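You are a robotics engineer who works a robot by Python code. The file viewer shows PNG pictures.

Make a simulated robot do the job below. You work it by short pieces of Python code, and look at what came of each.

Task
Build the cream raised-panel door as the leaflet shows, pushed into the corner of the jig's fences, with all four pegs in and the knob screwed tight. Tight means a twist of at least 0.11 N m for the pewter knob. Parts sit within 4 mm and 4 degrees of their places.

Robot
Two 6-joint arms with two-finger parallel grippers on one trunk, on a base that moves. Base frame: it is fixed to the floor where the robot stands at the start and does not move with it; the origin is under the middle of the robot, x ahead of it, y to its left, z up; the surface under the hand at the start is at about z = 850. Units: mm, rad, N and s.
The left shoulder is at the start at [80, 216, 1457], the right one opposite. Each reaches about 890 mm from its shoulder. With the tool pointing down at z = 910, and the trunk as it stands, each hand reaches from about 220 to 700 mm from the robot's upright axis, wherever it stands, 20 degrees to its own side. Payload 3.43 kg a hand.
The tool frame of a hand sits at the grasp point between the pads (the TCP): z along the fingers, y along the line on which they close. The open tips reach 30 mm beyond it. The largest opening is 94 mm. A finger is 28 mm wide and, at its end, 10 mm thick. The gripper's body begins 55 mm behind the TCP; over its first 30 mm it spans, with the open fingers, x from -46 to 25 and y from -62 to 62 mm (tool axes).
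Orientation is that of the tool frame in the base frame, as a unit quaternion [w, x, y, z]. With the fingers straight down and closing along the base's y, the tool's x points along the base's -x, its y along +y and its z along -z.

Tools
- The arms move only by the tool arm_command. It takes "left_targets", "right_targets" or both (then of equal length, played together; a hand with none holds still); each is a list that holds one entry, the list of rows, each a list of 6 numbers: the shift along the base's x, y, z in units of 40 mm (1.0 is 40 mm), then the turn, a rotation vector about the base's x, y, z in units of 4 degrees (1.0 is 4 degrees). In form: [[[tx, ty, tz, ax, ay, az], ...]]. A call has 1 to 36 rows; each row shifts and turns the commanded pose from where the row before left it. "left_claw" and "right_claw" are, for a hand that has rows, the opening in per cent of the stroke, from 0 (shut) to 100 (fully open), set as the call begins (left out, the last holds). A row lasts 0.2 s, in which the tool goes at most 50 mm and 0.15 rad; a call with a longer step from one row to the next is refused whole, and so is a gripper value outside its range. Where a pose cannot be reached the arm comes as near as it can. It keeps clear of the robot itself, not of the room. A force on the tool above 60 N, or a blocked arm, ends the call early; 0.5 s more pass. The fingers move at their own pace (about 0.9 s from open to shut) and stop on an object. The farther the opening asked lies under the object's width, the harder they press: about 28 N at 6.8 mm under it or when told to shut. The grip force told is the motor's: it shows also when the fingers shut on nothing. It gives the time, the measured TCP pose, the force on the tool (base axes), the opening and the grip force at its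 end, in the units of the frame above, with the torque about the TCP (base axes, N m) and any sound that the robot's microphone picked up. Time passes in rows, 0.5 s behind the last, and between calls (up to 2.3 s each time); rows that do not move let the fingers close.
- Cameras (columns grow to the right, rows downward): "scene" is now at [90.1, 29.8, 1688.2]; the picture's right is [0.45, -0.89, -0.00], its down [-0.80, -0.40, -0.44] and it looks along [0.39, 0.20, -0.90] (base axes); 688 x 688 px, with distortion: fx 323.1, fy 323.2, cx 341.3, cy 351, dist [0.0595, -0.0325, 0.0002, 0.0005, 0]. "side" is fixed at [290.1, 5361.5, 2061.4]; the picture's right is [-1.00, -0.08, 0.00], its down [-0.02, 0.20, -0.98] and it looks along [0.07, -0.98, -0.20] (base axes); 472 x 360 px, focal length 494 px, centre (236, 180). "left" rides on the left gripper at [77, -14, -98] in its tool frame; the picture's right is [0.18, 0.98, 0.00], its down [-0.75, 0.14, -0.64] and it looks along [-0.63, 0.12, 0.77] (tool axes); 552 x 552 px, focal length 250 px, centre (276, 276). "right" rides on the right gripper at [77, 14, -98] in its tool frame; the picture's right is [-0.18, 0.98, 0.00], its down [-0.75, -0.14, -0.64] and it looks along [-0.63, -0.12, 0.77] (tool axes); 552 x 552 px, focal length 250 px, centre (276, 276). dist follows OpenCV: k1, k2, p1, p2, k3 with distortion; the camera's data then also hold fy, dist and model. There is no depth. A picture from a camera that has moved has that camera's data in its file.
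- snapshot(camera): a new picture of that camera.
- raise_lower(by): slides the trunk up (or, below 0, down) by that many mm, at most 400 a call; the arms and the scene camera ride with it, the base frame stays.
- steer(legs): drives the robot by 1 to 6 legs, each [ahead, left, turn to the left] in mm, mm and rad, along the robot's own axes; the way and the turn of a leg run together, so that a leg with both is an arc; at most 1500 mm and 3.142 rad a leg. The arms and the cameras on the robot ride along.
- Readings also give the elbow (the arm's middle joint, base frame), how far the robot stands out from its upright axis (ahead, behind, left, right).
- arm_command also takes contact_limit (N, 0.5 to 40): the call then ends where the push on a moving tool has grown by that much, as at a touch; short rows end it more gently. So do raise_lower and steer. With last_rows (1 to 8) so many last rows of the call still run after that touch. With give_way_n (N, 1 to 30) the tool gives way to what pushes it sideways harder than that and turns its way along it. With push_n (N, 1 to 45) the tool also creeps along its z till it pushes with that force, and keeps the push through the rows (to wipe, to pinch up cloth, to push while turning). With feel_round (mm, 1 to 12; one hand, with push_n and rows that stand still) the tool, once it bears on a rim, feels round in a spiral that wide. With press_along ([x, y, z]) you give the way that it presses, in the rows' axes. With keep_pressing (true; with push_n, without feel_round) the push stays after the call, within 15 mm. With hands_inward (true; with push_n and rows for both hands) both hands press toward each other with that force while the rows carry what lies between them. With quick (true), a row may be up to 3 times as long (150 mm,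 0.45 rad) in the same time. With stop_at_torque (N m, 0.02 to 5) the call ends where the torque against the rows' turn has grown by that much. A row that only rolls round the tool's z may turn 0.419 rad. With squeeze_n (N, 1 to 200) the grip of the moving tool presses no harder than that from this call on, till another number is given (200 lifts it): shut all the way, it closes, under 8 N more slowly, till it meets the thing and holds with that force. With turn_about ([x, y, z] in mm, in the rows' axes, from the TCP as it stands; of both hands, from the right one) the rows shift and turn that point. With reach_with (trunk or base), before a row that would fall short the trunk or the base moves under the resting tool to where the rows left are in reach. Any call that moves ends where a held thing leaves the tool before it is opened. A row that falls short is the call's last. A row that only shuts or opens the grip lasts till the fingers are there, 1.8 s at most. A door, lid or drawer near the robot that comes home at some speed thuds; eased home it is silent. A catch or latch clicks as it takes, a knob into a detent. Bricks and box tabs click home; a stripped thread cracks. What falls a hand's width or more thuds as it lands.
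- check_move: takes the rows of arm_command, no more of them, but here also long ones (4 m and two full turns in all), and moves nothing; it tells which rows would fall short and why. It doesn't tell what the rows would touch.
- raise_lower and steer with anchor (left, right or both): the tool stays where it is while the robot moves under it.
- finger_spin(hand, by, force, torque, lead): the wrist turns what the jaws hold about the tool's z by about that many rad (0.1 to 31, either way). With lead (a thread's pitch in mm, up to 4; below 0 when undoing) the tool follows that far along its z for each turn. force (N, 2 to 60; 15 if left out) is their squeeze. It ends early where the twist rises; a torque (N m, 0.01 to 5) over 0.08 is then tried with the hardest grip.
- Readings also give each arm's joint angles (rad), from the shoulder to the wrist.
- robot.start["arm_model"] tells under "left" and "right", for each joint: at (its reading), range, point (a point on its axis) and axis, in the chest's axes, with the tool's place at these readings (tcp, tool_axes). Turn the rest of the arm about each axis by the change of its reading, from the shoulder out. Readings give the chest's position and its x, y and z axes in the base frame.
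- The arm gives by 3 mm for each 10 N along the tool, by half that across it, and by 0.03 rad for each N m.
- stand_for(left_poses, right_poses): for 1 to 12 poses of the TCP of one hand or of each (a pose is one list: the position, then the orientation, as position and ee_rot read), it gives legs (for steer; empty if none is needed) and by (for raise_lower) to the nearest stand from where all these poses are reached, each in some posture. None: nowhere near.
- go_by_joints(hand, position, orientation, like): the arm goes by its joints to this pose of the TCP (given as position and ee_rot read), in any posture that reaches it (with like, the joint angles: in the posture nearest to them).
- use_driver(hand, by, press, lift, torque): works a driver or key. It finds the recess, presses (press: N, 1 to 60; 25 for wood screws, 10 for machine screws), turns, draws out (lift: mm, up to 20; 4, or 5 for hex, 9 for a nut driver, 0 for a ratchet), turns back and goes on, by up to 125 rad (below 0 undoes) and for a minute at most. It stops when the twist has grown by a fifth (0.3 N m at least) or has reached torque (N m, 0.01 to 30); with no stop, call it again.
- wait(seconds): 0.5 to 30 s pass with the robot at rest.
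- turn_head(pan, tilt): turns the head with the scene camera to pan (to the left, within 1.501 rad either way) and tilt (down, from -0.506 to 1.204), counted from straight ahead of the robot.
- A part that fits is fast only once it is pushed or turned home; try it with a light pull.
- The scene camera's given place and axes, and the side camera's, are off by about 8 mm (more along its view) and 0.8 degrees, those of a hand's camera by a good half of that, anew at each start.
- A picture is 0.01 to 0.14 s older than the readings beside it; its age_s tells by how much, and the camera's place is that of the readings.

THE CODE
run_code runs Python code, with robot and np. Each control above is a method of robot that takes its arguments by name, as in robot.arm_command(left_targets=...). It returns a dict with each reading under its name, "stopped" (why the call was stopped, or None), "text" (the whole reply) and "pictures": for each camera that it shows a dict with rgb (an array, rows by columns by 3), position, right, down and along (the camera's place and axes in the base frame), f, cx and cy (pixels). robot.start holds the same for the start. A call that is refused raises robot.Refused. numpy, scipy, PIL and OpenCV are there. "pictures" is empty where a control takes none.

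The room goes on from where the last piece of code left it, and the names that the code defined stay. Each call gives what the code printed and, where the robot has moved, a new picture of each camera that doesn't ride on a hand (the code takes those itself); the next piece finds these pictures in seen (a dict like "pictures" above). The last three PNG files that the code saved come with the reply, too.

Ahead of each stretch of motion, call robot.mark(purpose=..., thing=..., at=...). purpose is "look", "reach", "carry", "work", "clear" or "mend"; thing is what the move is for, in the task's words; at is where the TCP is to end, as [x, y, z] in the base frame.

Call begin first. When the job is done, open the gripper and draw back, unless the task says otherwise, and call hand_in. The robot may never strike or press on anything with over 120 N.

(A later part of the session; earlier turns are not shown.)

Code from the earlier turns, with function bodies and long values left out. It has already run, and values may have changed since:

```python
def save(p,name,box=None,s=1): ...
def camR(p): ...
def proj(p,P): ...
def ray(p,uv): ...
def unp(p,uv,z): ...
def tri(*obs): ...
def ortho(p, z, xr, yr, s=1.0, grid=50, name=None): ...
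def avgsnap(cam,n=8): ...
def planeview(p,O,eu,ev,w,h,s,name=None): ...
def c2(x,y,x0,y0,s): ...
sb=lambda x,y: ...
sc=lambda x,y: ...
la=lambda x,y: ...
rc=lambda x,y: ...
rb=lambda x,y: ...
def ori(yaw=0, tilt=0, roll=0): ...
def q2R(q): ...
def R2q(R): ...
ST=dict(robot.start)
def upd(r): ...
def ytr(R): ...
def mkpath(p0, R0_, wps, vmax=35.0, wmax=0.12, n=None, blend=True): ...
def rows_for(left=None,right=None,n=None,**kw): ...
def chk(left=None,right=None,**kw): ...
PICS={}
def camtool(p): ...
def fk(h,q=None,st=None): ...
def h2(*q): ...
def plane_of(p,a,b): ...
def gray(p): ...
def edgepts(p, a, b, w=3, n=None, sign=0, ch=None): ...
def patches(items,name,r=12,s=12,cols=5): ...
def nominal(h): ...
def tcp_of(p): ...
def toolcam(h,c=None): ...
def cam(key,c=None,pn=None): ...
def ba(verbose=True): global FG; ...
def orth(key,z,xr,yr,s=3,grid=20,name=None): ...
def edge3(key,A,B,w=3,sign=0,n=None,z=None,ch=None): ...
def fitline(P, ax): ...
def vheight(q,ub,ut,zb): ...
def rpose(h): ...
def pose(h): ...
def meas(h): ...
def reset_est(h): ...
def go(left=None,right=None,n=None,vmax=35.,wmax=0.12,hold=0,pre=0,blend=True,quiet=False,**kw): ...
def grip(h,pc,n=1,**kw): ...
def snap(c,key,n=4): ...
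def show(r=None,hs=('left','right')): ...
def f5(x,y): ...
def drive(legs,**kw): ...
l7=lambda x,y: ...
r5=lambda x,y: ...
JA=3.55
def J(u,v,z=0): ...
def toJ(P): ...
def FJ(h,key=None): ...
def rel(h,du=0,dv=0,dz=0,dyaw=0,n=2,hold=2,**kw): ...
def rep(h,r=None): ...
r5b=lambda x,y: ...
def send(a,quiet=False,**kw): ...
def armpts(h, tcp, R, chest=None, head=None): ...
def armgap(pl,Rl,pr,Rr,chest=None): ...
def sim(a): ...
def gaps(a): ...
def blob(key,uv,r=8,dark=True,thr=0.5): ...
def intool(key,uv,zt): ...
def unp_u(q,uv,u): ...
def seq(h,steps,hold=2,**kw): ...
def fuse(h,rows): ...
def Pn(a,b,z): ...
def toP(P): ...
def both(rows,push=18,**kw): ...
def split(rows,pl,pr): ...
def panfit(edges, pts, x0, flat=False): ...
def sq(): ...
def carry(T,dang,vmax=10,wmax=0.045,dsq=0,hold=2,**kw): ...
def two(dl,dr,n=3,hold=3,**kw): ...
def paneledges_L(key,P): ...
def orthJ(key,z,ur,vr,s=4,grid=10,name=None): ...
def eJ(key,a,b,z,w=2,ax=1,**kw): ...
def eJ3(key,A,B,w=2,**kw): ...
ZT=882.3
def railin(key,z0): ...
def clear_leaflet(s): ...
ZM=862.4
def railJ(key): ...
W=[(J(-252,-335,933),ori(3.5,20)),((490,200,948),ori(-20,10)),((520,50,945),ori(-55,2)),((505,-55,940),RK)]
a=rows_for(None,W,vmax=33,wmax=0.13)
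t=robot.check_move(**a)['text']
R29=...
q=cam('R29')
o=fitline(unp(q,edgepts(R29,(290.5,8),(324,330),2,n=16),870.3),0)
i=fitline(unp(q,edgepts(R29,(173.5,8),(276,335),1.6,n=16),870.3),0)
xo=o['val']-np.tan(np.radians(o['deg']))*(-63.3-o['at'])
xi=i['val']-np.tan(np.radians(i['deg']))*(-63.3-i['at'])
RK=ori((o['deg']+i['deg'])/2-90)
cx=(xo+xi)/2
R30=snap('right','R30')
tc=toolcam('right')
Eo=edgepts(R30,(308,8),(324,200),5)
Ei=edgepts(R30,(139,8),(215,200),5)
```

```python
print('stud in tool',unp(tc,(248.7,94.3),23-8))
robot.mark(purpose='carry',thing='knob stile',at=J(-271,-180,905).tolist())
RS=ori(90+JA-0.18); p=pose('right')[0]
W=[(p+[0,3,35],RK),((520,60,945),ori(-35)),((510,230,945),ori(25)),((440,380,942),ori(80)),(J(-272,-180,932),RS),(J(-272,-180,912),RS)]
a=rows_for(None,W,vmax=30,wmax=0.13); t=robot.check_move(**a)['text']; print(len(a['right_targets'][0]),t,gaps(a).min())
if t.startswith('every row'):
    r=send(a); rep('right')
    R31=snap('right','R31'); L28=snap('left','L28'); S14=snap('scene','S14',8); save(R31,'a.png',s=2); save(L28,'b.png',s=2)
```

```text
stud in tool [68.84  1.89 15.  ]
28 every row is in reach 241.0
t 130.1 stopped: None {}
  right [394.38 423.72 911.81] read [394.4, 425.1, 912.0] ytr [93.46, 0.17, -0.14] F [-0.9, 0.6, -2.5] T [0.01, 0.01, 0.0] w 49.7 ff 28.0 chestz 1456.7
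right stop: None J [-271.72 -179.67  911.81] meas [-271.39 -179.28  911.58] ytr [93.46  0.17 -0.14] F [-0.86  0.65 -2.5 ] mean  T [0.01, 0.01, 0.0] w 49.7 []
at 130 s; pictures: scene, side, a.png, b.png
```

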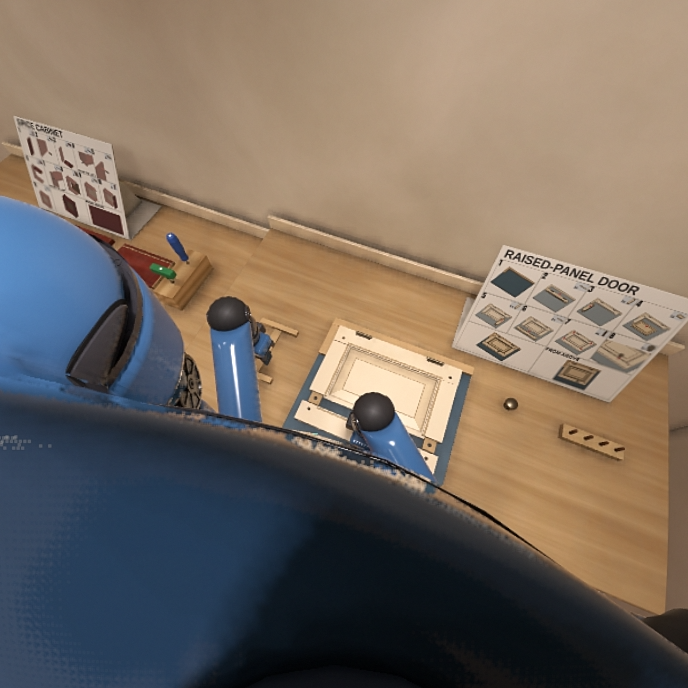

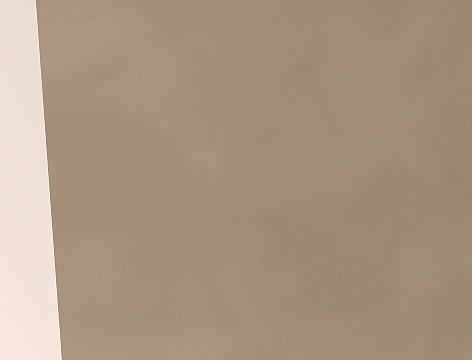

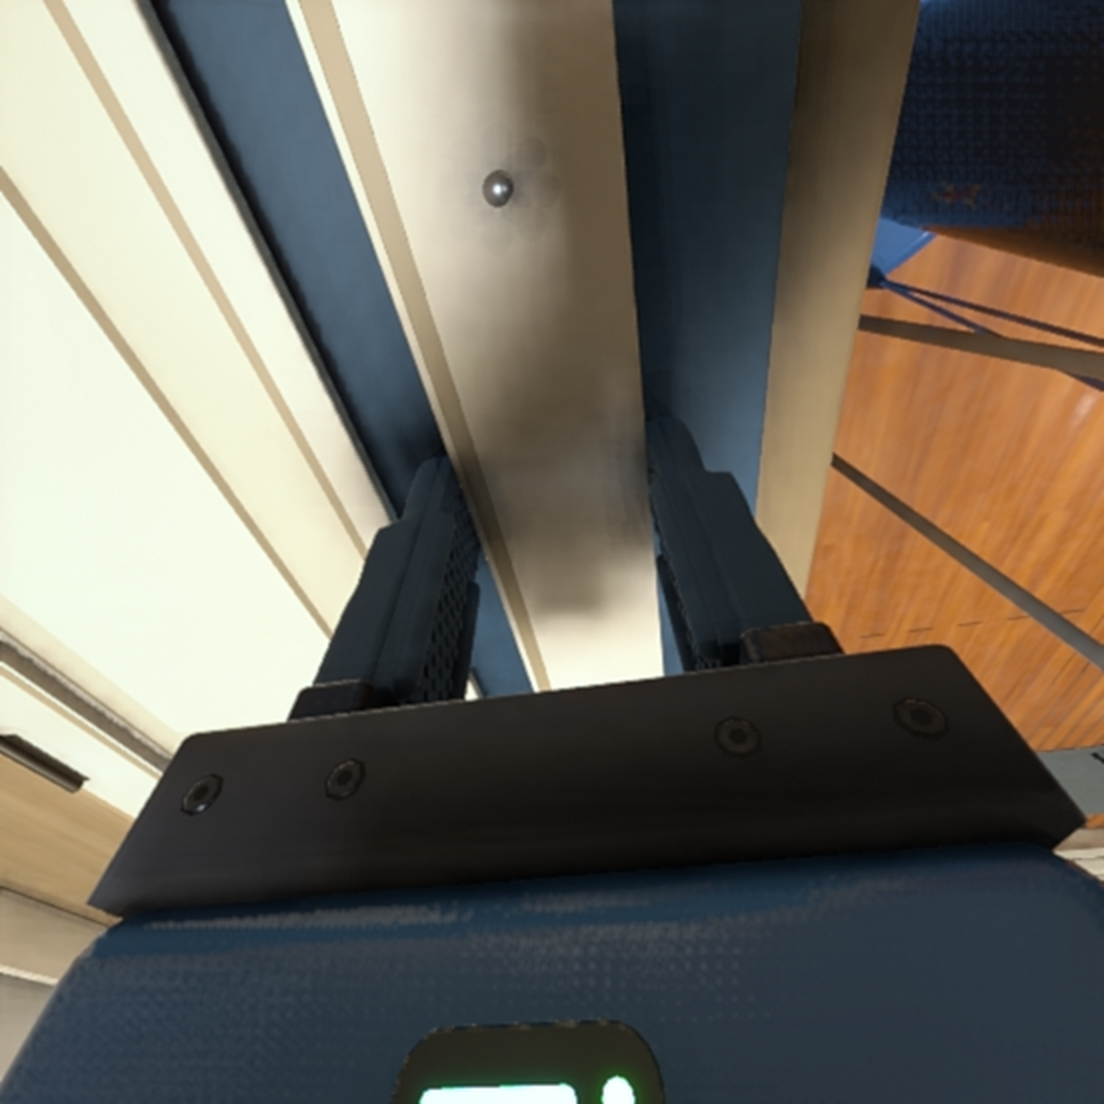

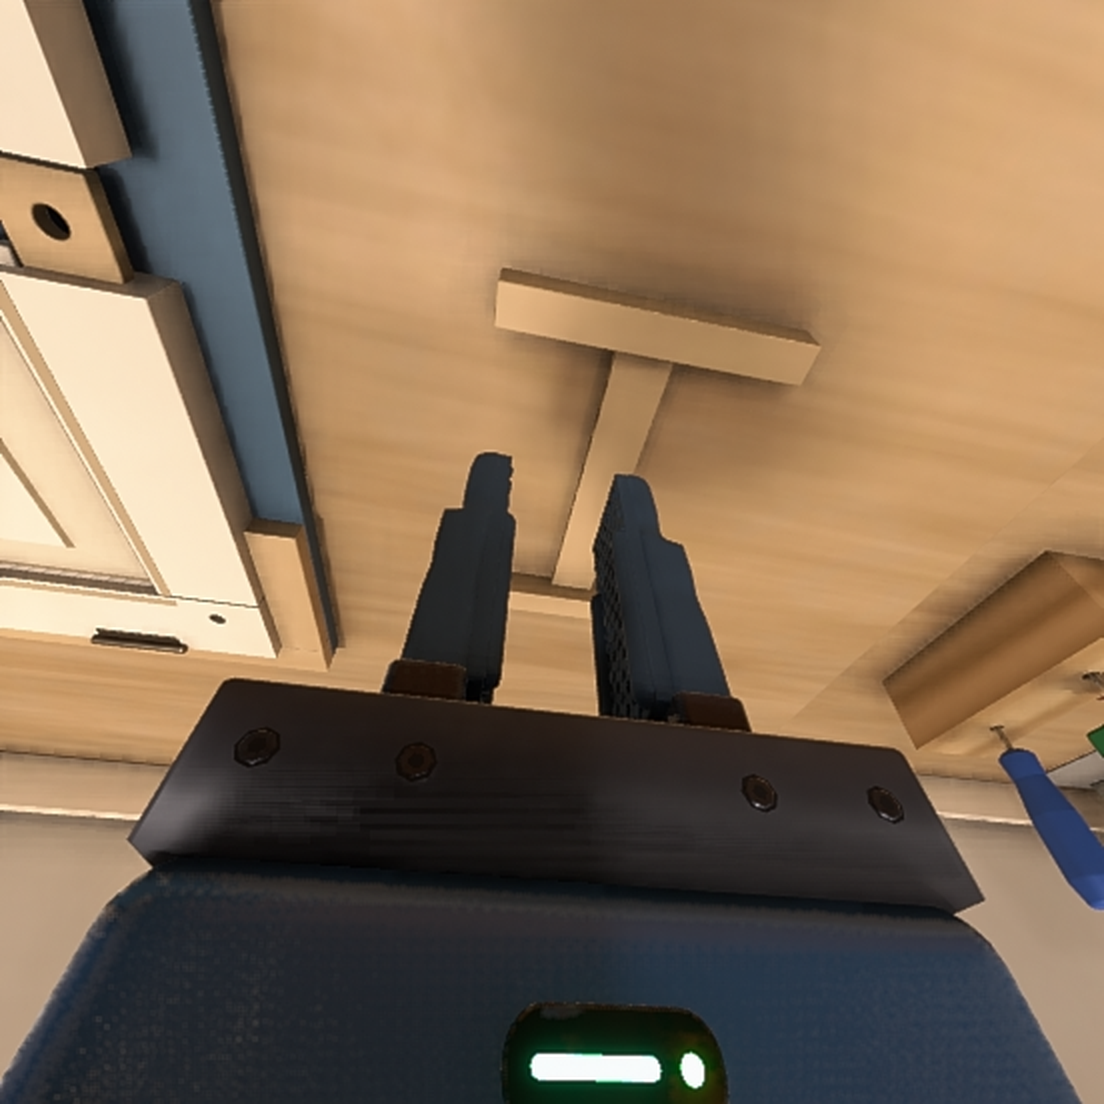

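```python
print(toJ(pose('right')[0]), toJ(meas('right')[0]), ytr(pose('right')[1]))
print(list(PICS.keys())[-8:])
save(PICS['L28'],'a.png',None,2) if False else None
```

```text
[-271.72 -179.67  911.81] [-271.39 -179.28  911.58] [93.46  0.17 -0.14]
['R28', 'S13', 'L27', 'R29', 'R30', 'R31', 'L28', 'S14']
at 130 s; pictures: none, as the robot has not moved
```

```python
from PIL import Image
Image.fromarray(np.asarray(PICS['L28']['rgb']).astype(np.uint8)).resize((1104,1104),Image.LANCZOS).save('l28.png')
Image.fromarray(np.asarray(PICS['R31']['rgb']).astype(np.uint8)).resize((1104,1104),Image.LANCZOS).save('r31.png')
orthJ('L28',ZT,(-320,-150),(-100,40),s=6,grid=10,name='o1.png')
```

```text
at 130 s; pictures: l28.png, r31.png, o1.png
```

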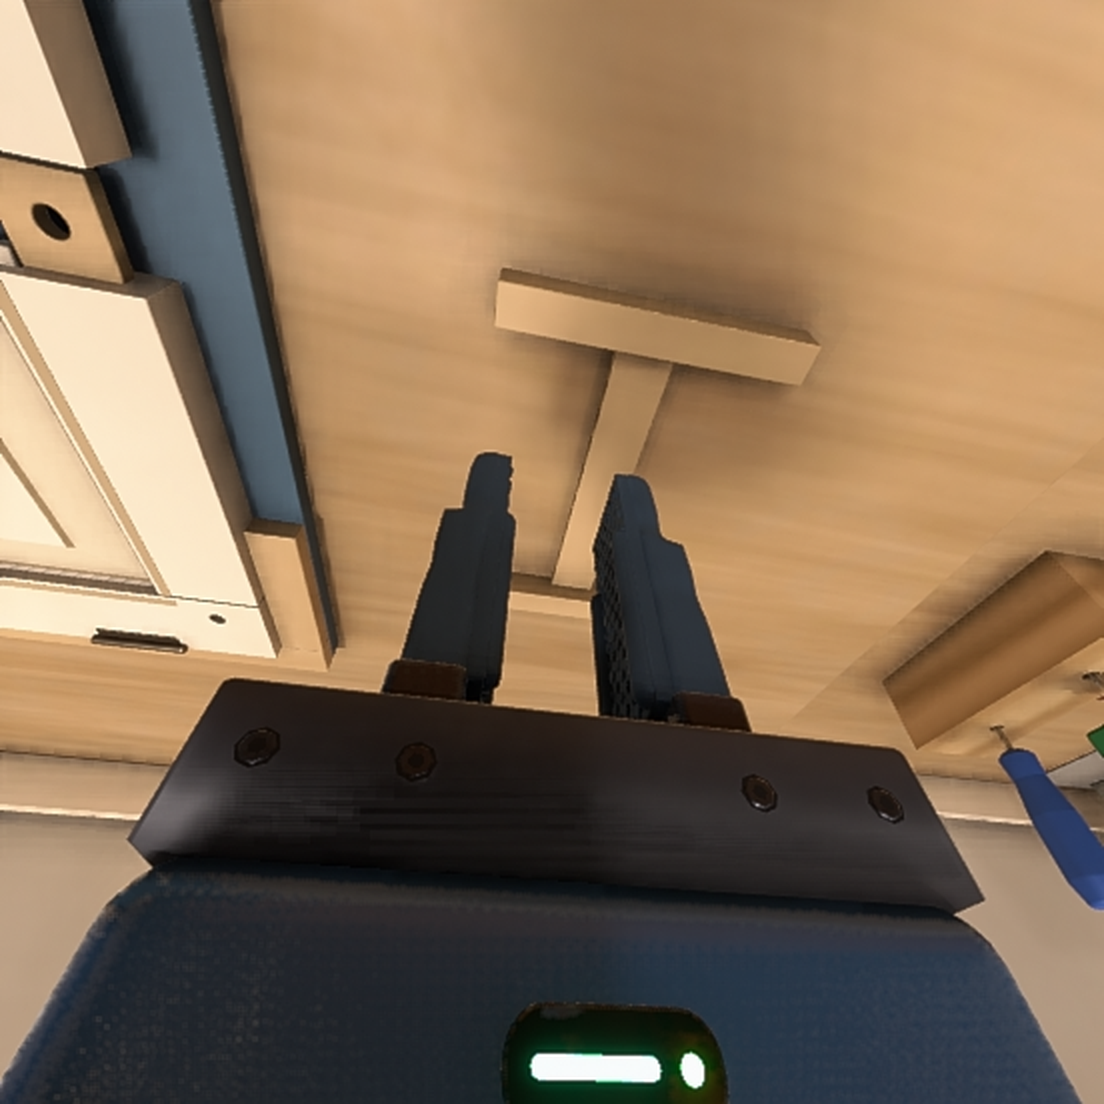

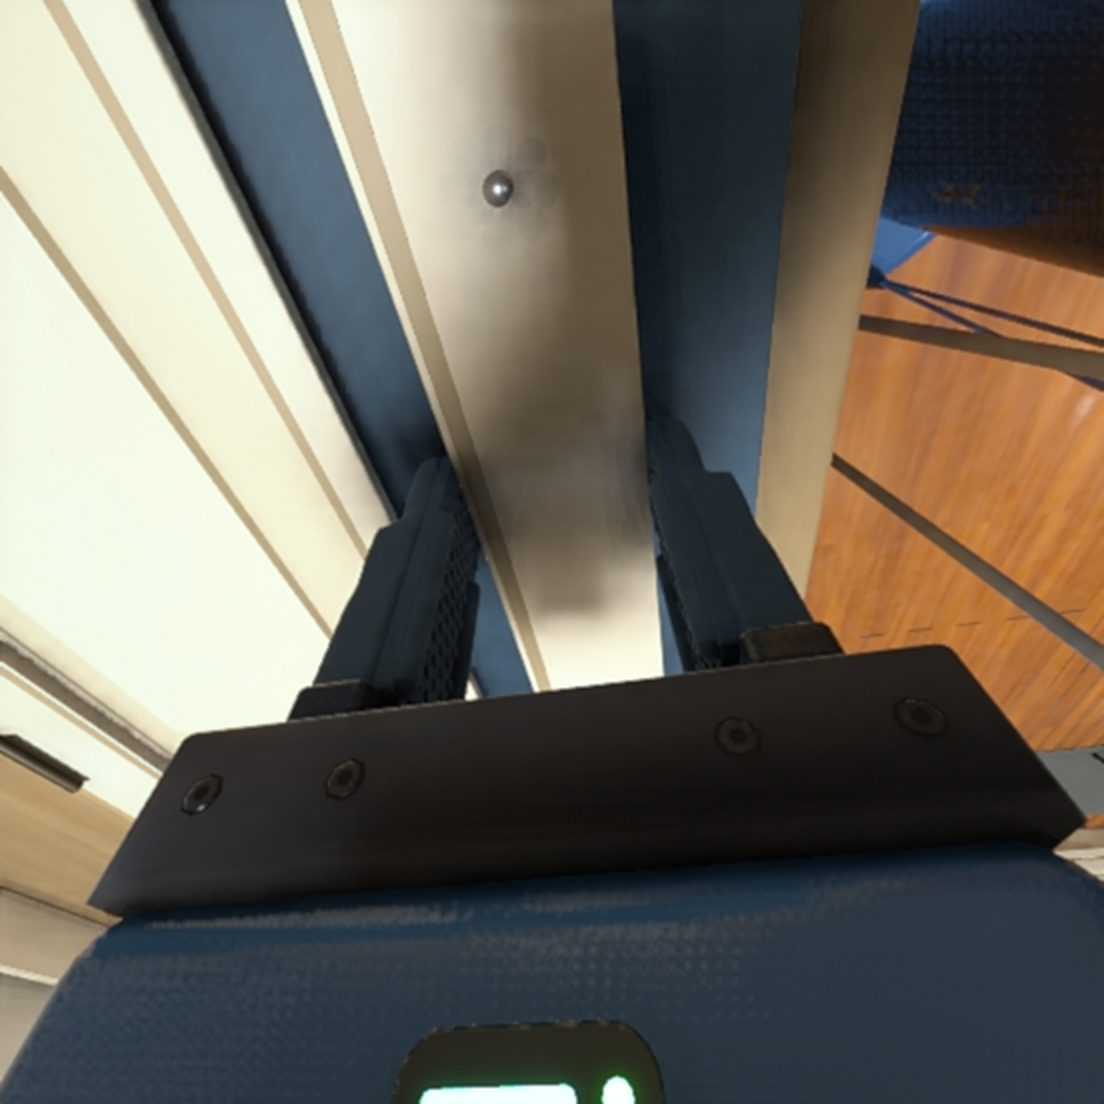

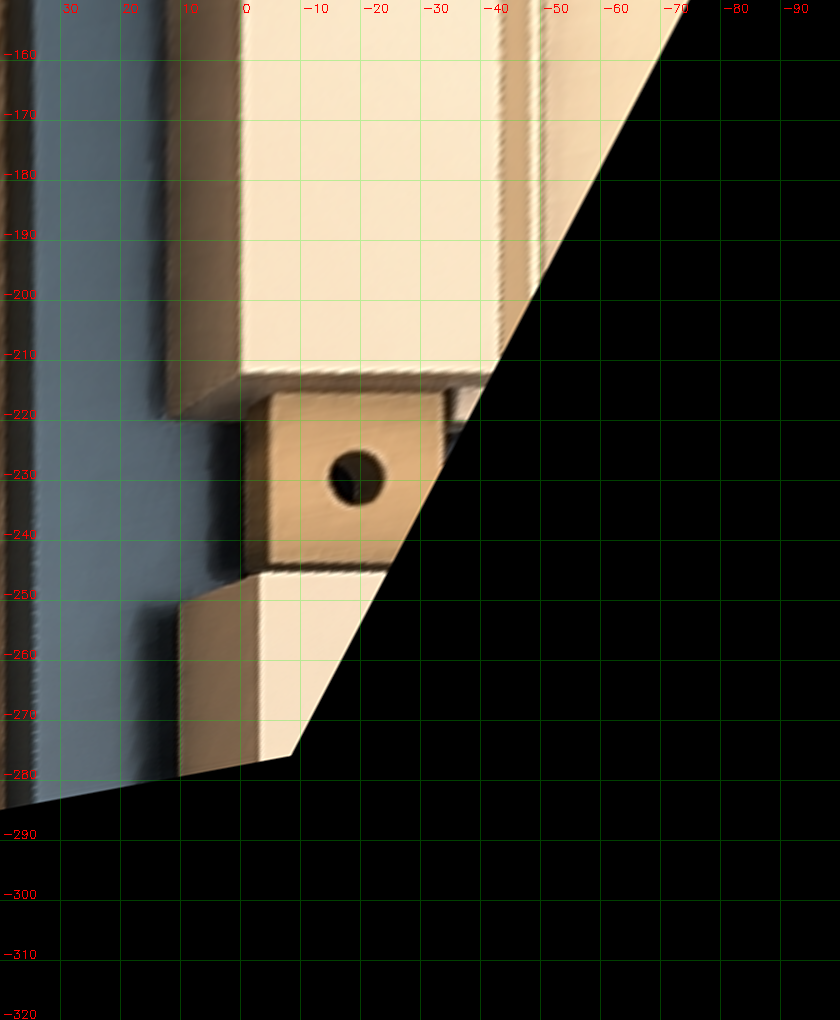

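```python
print(toJ(cam('L28')['position']))
zt=ZT+6.5
print('rail outer',eJ3('L28',(-205,-0.2,ZT),(-120,-0.2,ZT)))
print('rail outer bottom',eJ3('L28',(-205,-0.2,ZM),(-120,-0.2,ZM)))
print('stile end top',eJ3('L28',(-249,1.6,zt),(-272,1.6,zt)))
print('stile end bot',eJ3('L28',(-249,1.6,zt-20),(-272,1.6,zt-20)))
print('shoulder',eJ3('L28',(-212,-3,ZT),(-212,-38,ZT)))
print('stile face',eJ3('L28',(-246.5,-2,zt),(-246.5,-17,zt)))
```

```text
[-291.39  120.55 1050.13]
rail outer {'at': np.float64(-166.9), 'val': np.float64(-0.14), 'deg': np.float64(-0.06), 'rms': np.float64(0.03)}
rail outer bottom {'at': np.float64(-166.3), 'val': np.float64(-0.67), 'deg': np.float64(-0.16), 'rms': np.float64(0.05)}
stile end top {'at': np.float64(-261.0), 'val': np.float64(1.64), 'deg': np.float64(0.02), 'rms': np.float64(0.01)}
stile end bot {'at': np.float64(-260.9), 'val': np.float64(1.44), 'deg': np.float64(0.06), 'rms': np.float64(0.02)}
shoulder {'at': np.float64(-20.6), 'val': np.float64(-212.03), 'deg': np.float64(0.15), 'rms': np.float64(0.03)}
stile face {'at': np.float64(-9.2), 'val': np.float64(-247.04), 'deg': np.float64(0.04), 'rms': np.float64(0.01)}
at 130 s; pictures: none, as the robot has not moved
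```

```python
robot.mark(purpose='carry',thing='knob stile',at=J(-235,-181.4,905.3).tolist())
print(FJ('right'),ST['right_ft_torque'])
p,R=pose('right')
r=go(right=[(J(-271.0,-181.5,907.0),RS),(J(-270.8,-181.5,904.6),RS)],vmax=2.0,hold=2,contact_limit=3,quiet=True); rep('right',r)
snap('left','L29'); snap('right','R32')
for zt in [ZT]:
  print('stile end top',eJ3('L29',(-249,0,zt),(-272,0,zt)))
  print('stile end bot',eJ3('L29',(-249,-0.4,zt-20),(-272,-0.4,zt-20)))
  print('stile face',eJ3('L29',(-246,-2,zt),(-246,-17,zt)))
orthJ('L29',ZT,(-290,-190),(-60,30),s=8,grid=10,name='o1.png')
```

```text
[-0.86  0.65 -2.5 ] [0.01, 0.01, 0.0]
right stop: None J [-271.09 -181.49  905.13] meas [-271.45 -181.49  905.77] ytr [93.47 -0.07  0.09] F [-0.75 -0.76  1.9 ] mean [-0.26  0.21  0.4 ] T [-0.03, -0.06, 0.0] w 49.7 []
stile end top {'at': np.float64(-260.5), 'val': np.float64(-1.02), 'deg': np.float64(0.25), 'rms': np.float64(0.01)}
stile end bot {'at': np.float64(-260.5), 'val': np.float64(-1.46), 'deg': np.float64(0.11), 'rms': np.float64(0.03)}
stile face {'at': np.float64(-8.9), 'val': np.float64(-246.97), 'deg': np.float64(0.19), 'rms': np.float64(0.01)}
at 132 s; pictures: scene, side, o1.png
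```

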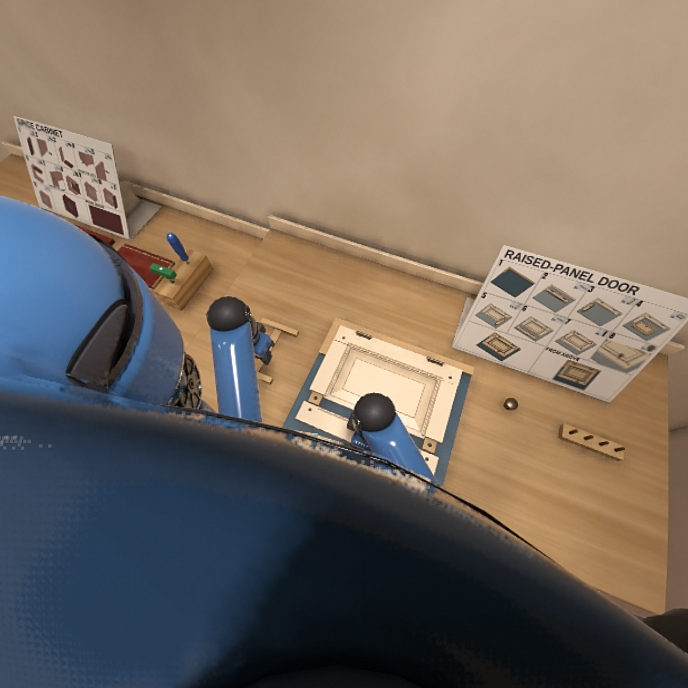

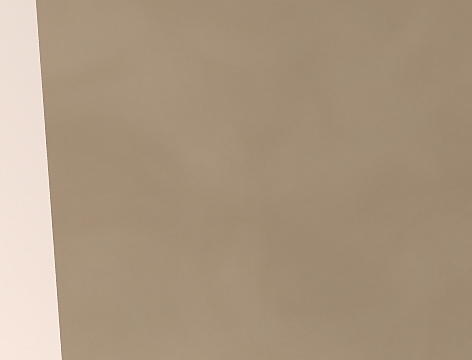

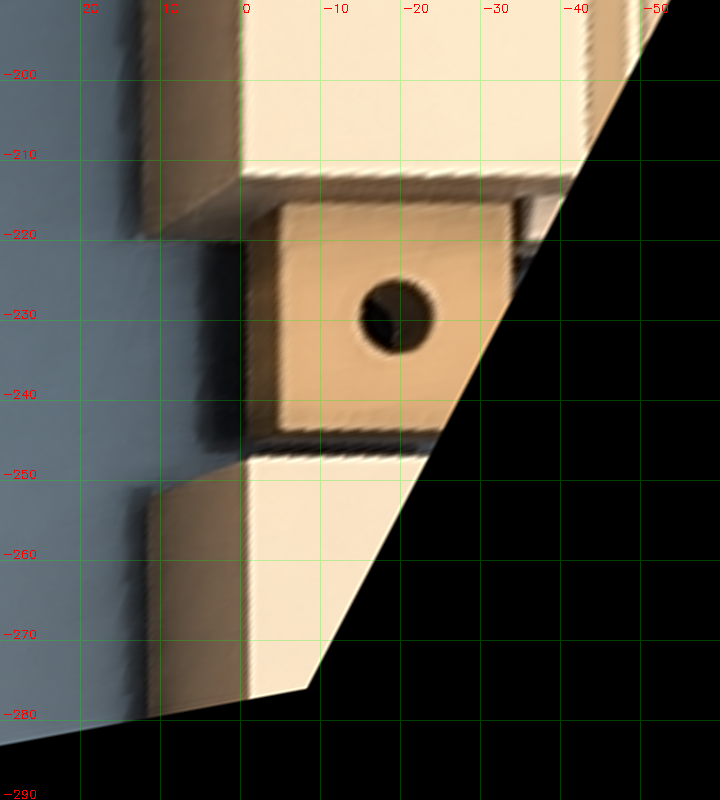

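```python
robot.mark(purpose='work',thing='knob stile',at=J(-235,-181,905.2).tolist())
r=seq('right',[(4,0.6,0,1),(31.0,0,0,7)],hold=2,contact_limit=7)
snap('left','L30'); snap('right','R33')
orthJ('L30',ZT,(-290,-190),(-60,30),s=8,grid=10,name='o1.png')
Image.fromarray(np.asarray(PICS['R33']['rgb']).astype(np.uint8)).resize((1104,1104),Image.LANCZOS).save('r31.png')
```

```text
right stop: stopped in row 10 (right hand): the force on the tool changed by as much as was asked; the commanded pose now lies on the row's line, as far along as the tool got J [-237.58 -181.06  905.37] meas [-237.58 -181.06  905.37] ytr [93.55 -0.07  0.25] F [ 0.71  0.16 -1.  ] mean [-4.23  0.47  1.47] T [-0.02, -0.01, 0.01] w 49.7 []
at 134 s; pictures: scene, side, o1.png, r31.png
```

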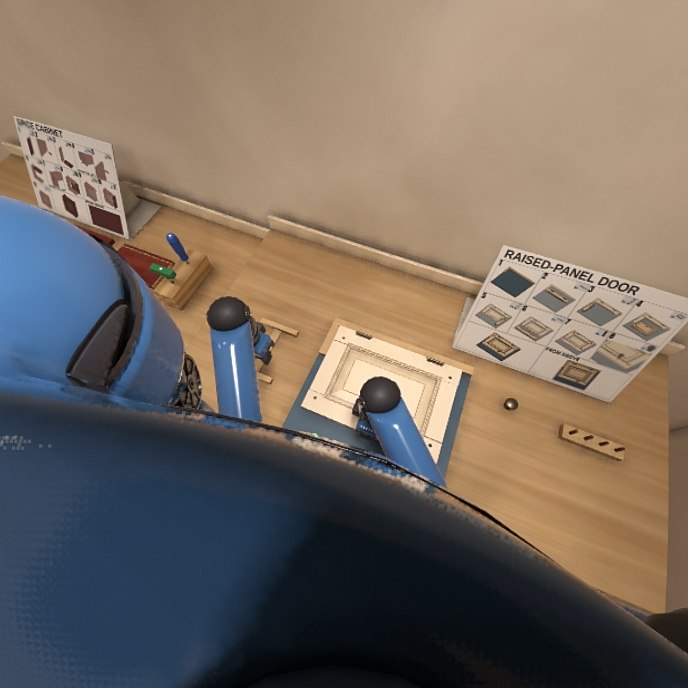

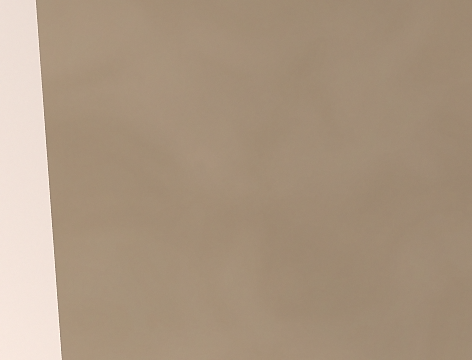

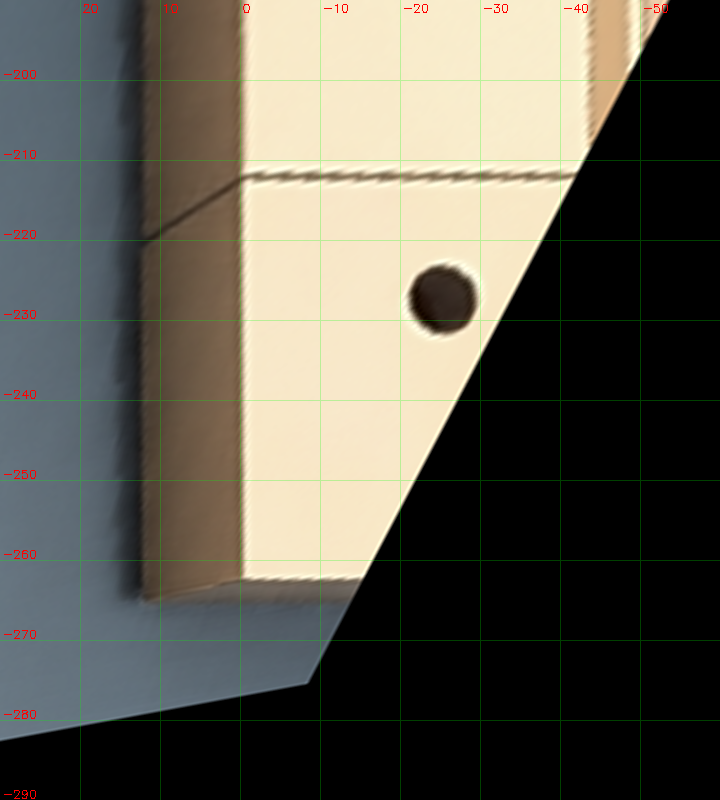

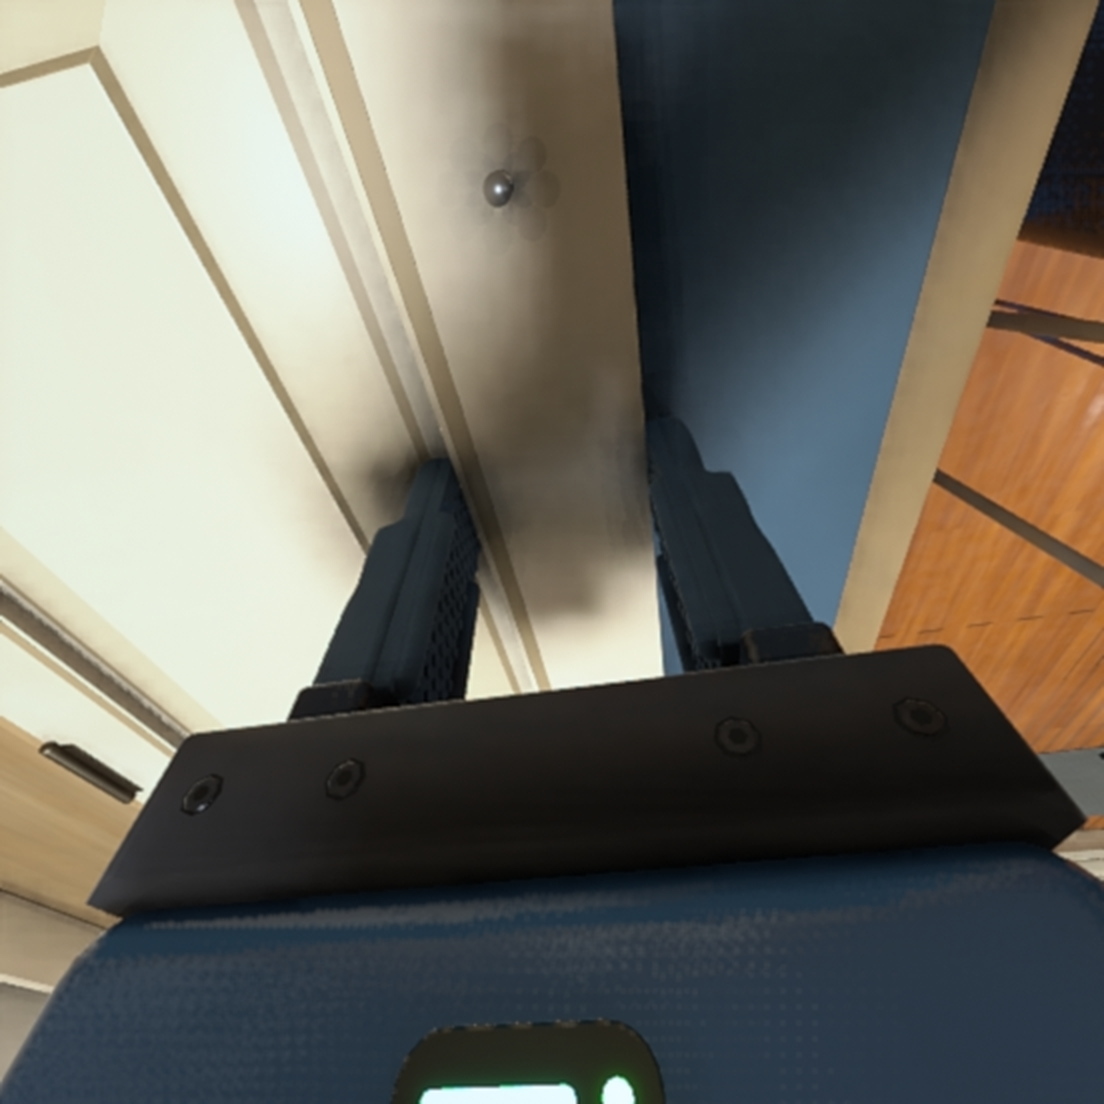

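```python
r=seq('right',[(9.0,0,0,5)],hold=2,contact_limit=22)
snap('left','L31'); snap('right','R34'); snap('scene','S15')
orthJ('L31',ZT,(-290,10),(-100,30),s=4,grid=10,name='o1.png')
orthJ('S15',ZT,(-290,30),(-390,30),s=2.5,grid=20,name='o2.png')
print('near edge',eJ3('L31',(-261,-2,ZT),(-261,-14,ZT)))
```

```text
right stop: None J [-228.58 -181.06  905.37] meas [-234.49 -181.51  906.39] ytr [93.55 -0.07  0.25] F [-13.79   0.56   2.2 ] mean [-13.24   0.93   1.87] T [-0.04, 0.15, -0.06] w 49.6 []
near edge {'at': np.float64(-7.5), 'val': np.float64(-261.7), 'deg': np.float64(-3.26), 'rms': np.float64(0.27)}
at 136 s; pictures: scene, side, o1.png, o2.png
```

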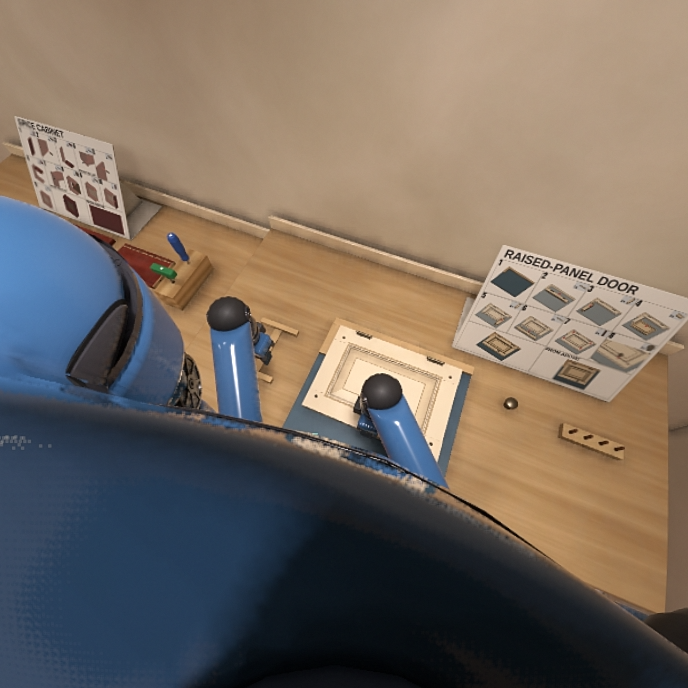

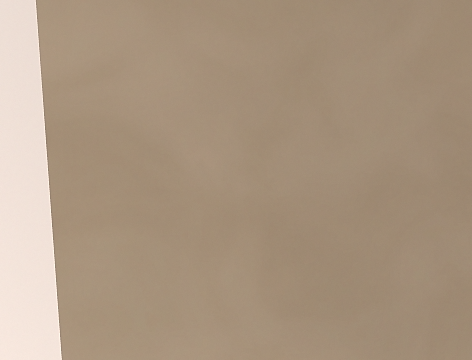

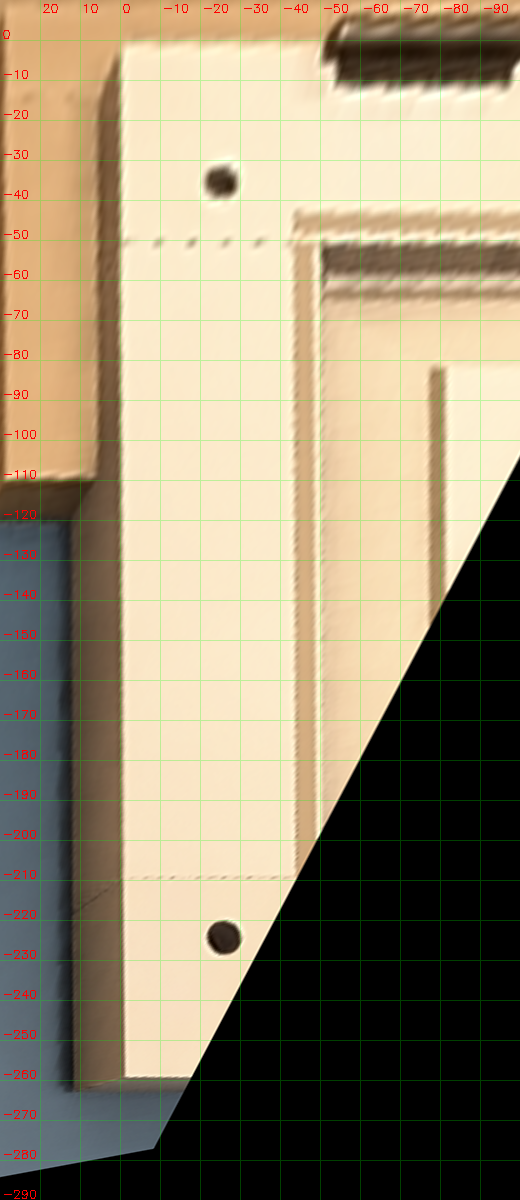

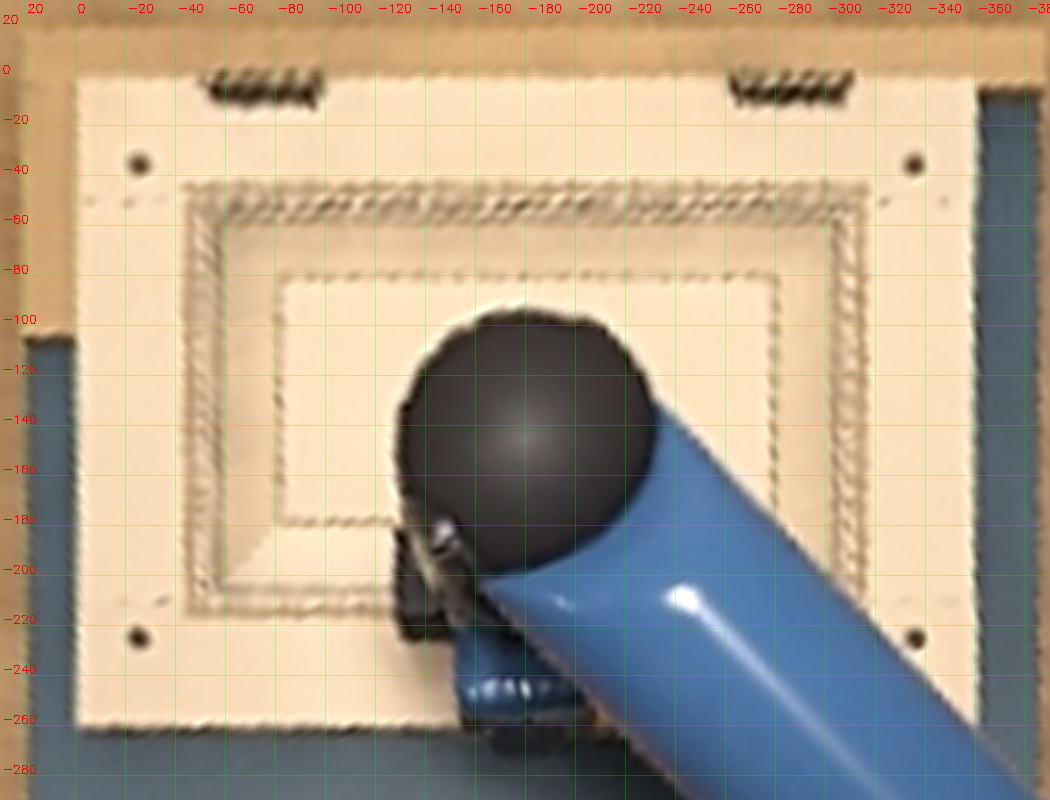

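```python
pg=np.array([[639.5,-31,880],[641.7,-65.7,880],[643.9,-100.5,880],[646.1,-135.1,880]])
ims=[]
for k in PICS:
    if k[0]!='R': continue
    try:
        q=cam(k); uv=proj(q,pg)
        d=(pg-q['position'])@q['along']
        if (d>0).all() and ((uv>5)&(uv<547)).all(1).any(): print(k,q['position'].round(),np.linalg.norm(pg[0]-q['position']).round(),uv.round().tolist())
    except Exception as e: print(k,e)
```

```text
R0 [ 550. -124. 1164.] 312.0 [[376.0, 156.0], [342.0, 164.0], [310.0, 173.0], [280.0, 180.0]]
R1 [ 416.    5. 1088.] 307.0 [[396.0, 282.0], [370.0, 299.0], [346.0, 314.0], [325.0, 327.0]]
R8 [ 364.  280. 1042.] 446.0 [[60.0, 376.0], [36.0, 378.0], [13.0, 380.0], [-9.0, 382.0]]
R21 [ 459.   71. 1034.] 258.0 [[189.0, 286.0], [156.0, 290.0], [124.0, 295.0], [93.0, 300.0]]
R22 [ 611. -176.  985.] 181.0 [[793.0, -84.0], [644.0, -45.0], [510.0, -11.0], [390.0, 20.0]]
R25 [296. 260. 962.] 457.0 [[96.0, 360.0], [74.0, 363.0], [53.0, 366.0], [33.0, 368.0]]
R26 [294. 273. 954.] 466.0 [[87.0, 369.0], [65.0, 371.0], [44.0, 374.0], [24.0, 376.0]]
R27 [328. 275. 954.] 443.0 [[65.0, 365.0], [42.0, 368.0], [19.0, 371.0], [-3.0, 373.0]]
R28 [331. 276. 953.] 441.0 [[62.0, 365.0], [39.0, 367.0], [16.0, 370.0], [-7.0, 373.0]]
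R29 [ 507.   20. 1032.] 208.0 [[502.0, 166.0], [479.0, 220.0], [461.0, 261.0], [446.0, 294.0]]
R30 [508.  13. 985.] 174.0 [[593.0, 181.0], [546.0, 250.0], [513.0, 298.0], [488.0, 334.0]]
at 136 s; pictures: none, as the robot has not moved
```

```python
save(PICS['R0'],'a.png',(255,125,405,215),8)
save(PICS['R29'],'b.png',(412,130,552,330),6)
save(PICS['R21'],'c.png',(70,255,220,335),8)
```

```text
at 136 s; pictures: a.png, b.png, c.png
```

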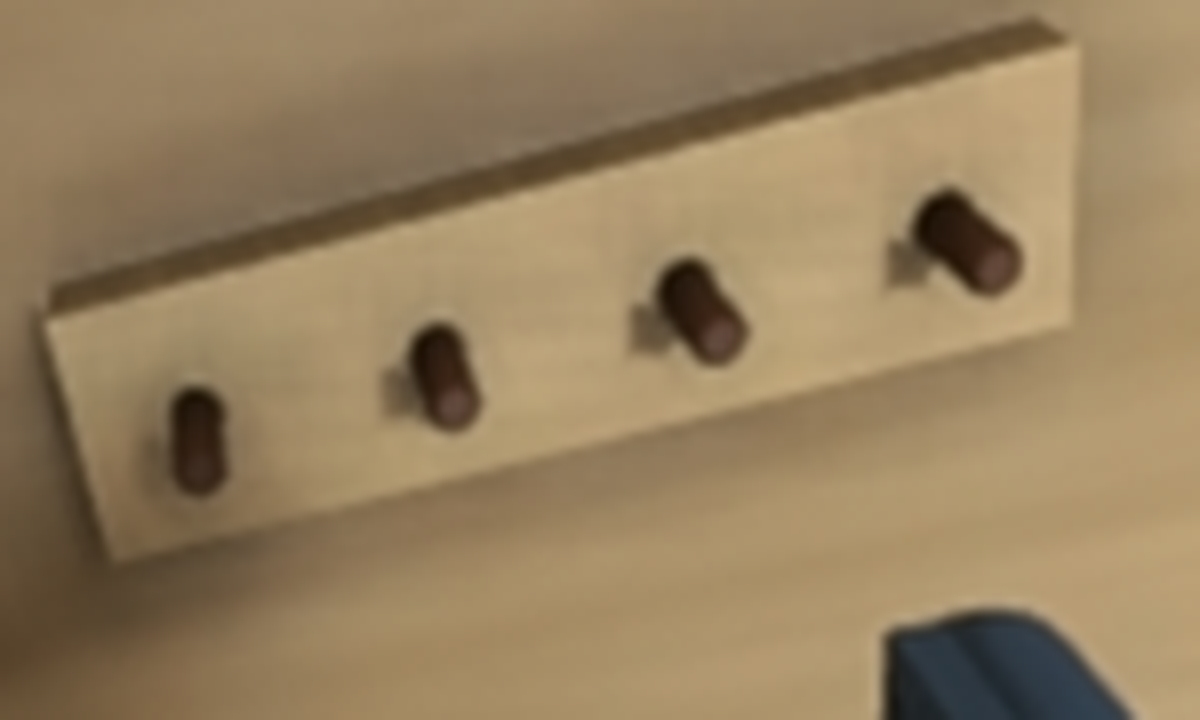

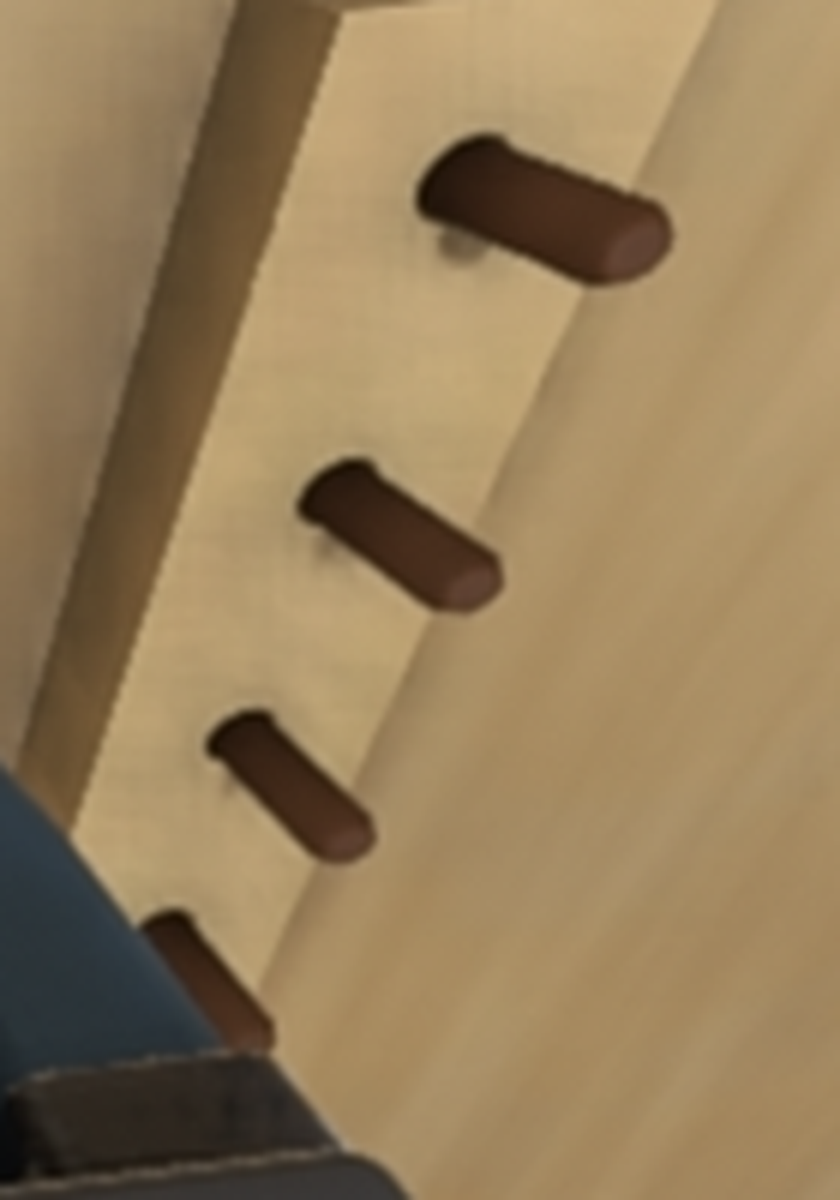

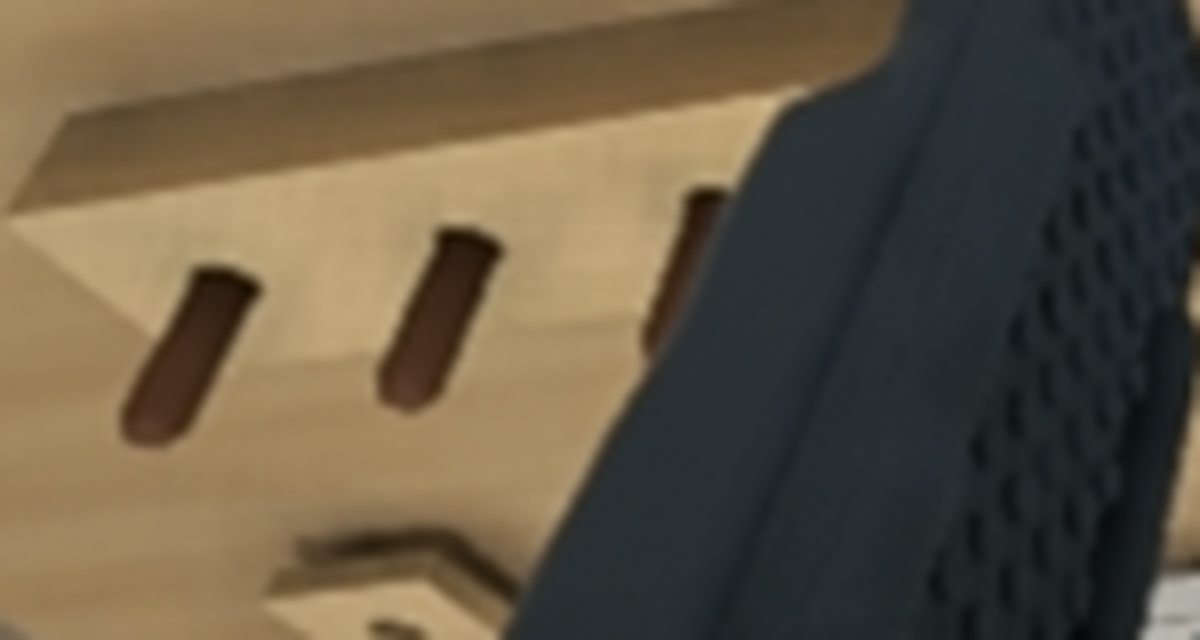

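```python
o0=[(255+997/8,125+264/8),(255+722/8,125+337/8),(255+455/8,125+406/8),(255+200/8,125+470/8)]
o29=[(412+639/6,130+246/6),(412+474/6,130+586/6),(412+350/6,130+842/6)]
o21=[(70+150/8,255+433/8),(70+407/8,255+398/8)]
for i in range(3):
    ob=[(cam('R0'),o0[i]),(cam('R29'),o29[i])]+([(cam('R21'),o21[i])] if i<2 else [])
    print(i,tri(*ob))
print(unp(cam('R0'),np.array(o0),890))
print(unp(cam('R29'),np.array(o29),890))
print(ST['right_joints'] if 'right_joints' in ST else [k for k in ST])
print([J(*x,ZT) for x in [(-35,-25),(-35,-335),(-225,-25),(-225,-335),(-235,-250)]])
```

```text
0 (array([602.99, -43.05, 936.98]), [array([  6.2, -28.4]), array([-23. ,  66.3]), array([49.7,  9.3])])
1 (array([629.86, -69.11, 906.31]), [array([-0.7, -6.7]), array([-7. , 18.4]), array([17.1,  1.8])])
2 (array([ 643.69, -100.19,  891.81]), [array([0.1, 0.2]), array([-0.3,  0.1])])
[[ 639.3   -30.16  890.  ]
 [ 641.83  -64.95  890.  ]
 [ 644.14 -100.14  890.  ]
 [ 646.18 -135.09  890.  ]]
[[ 641.65  -31.14  890.  ]
 [ 643.65  -66.49  890.  ]
 [ 645.67 -101.68  890.  ]]
['stopped', 'text', 't', 'left_position', 'left_ee_rot', 'left_force', 'left_ft_torque', 'left_grip_width', 'left_finger_force', 'left_joint angles', 'left_elbow', 'right_position', 'right_ee_rot', 'right_force', 'right_ft_torque', 'right_grip_width', 'right_finger_force', 'right_joint angles', 'right_elbow', 'trunk travel left (down, up)', 'robot x, y, heading', 'stands out', 'chest position', 'chest axes', 'head pan, tilt', 'pictures', 'arm_model', "right joints allow a turn about the tool's z of", 'left_mean force', 'right_mean force', 'stopped in row 5 (right hand)', "left joints allow a turn about the tool's z of", 'stopped in row 5 (left hand)', 'stopped in row 10 (right hand)']
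[array([621.08, 592.75, 882.3 ]), array([640.27, 283.35, 882.3 ]), array([431.44, 580.99, 882.3 ]), array([450.64, 271.58, 882.3 ]), array([435.39, 355.8 , 882.3 ])]
at 136 s; pictures: none, as the robot has not moved
```

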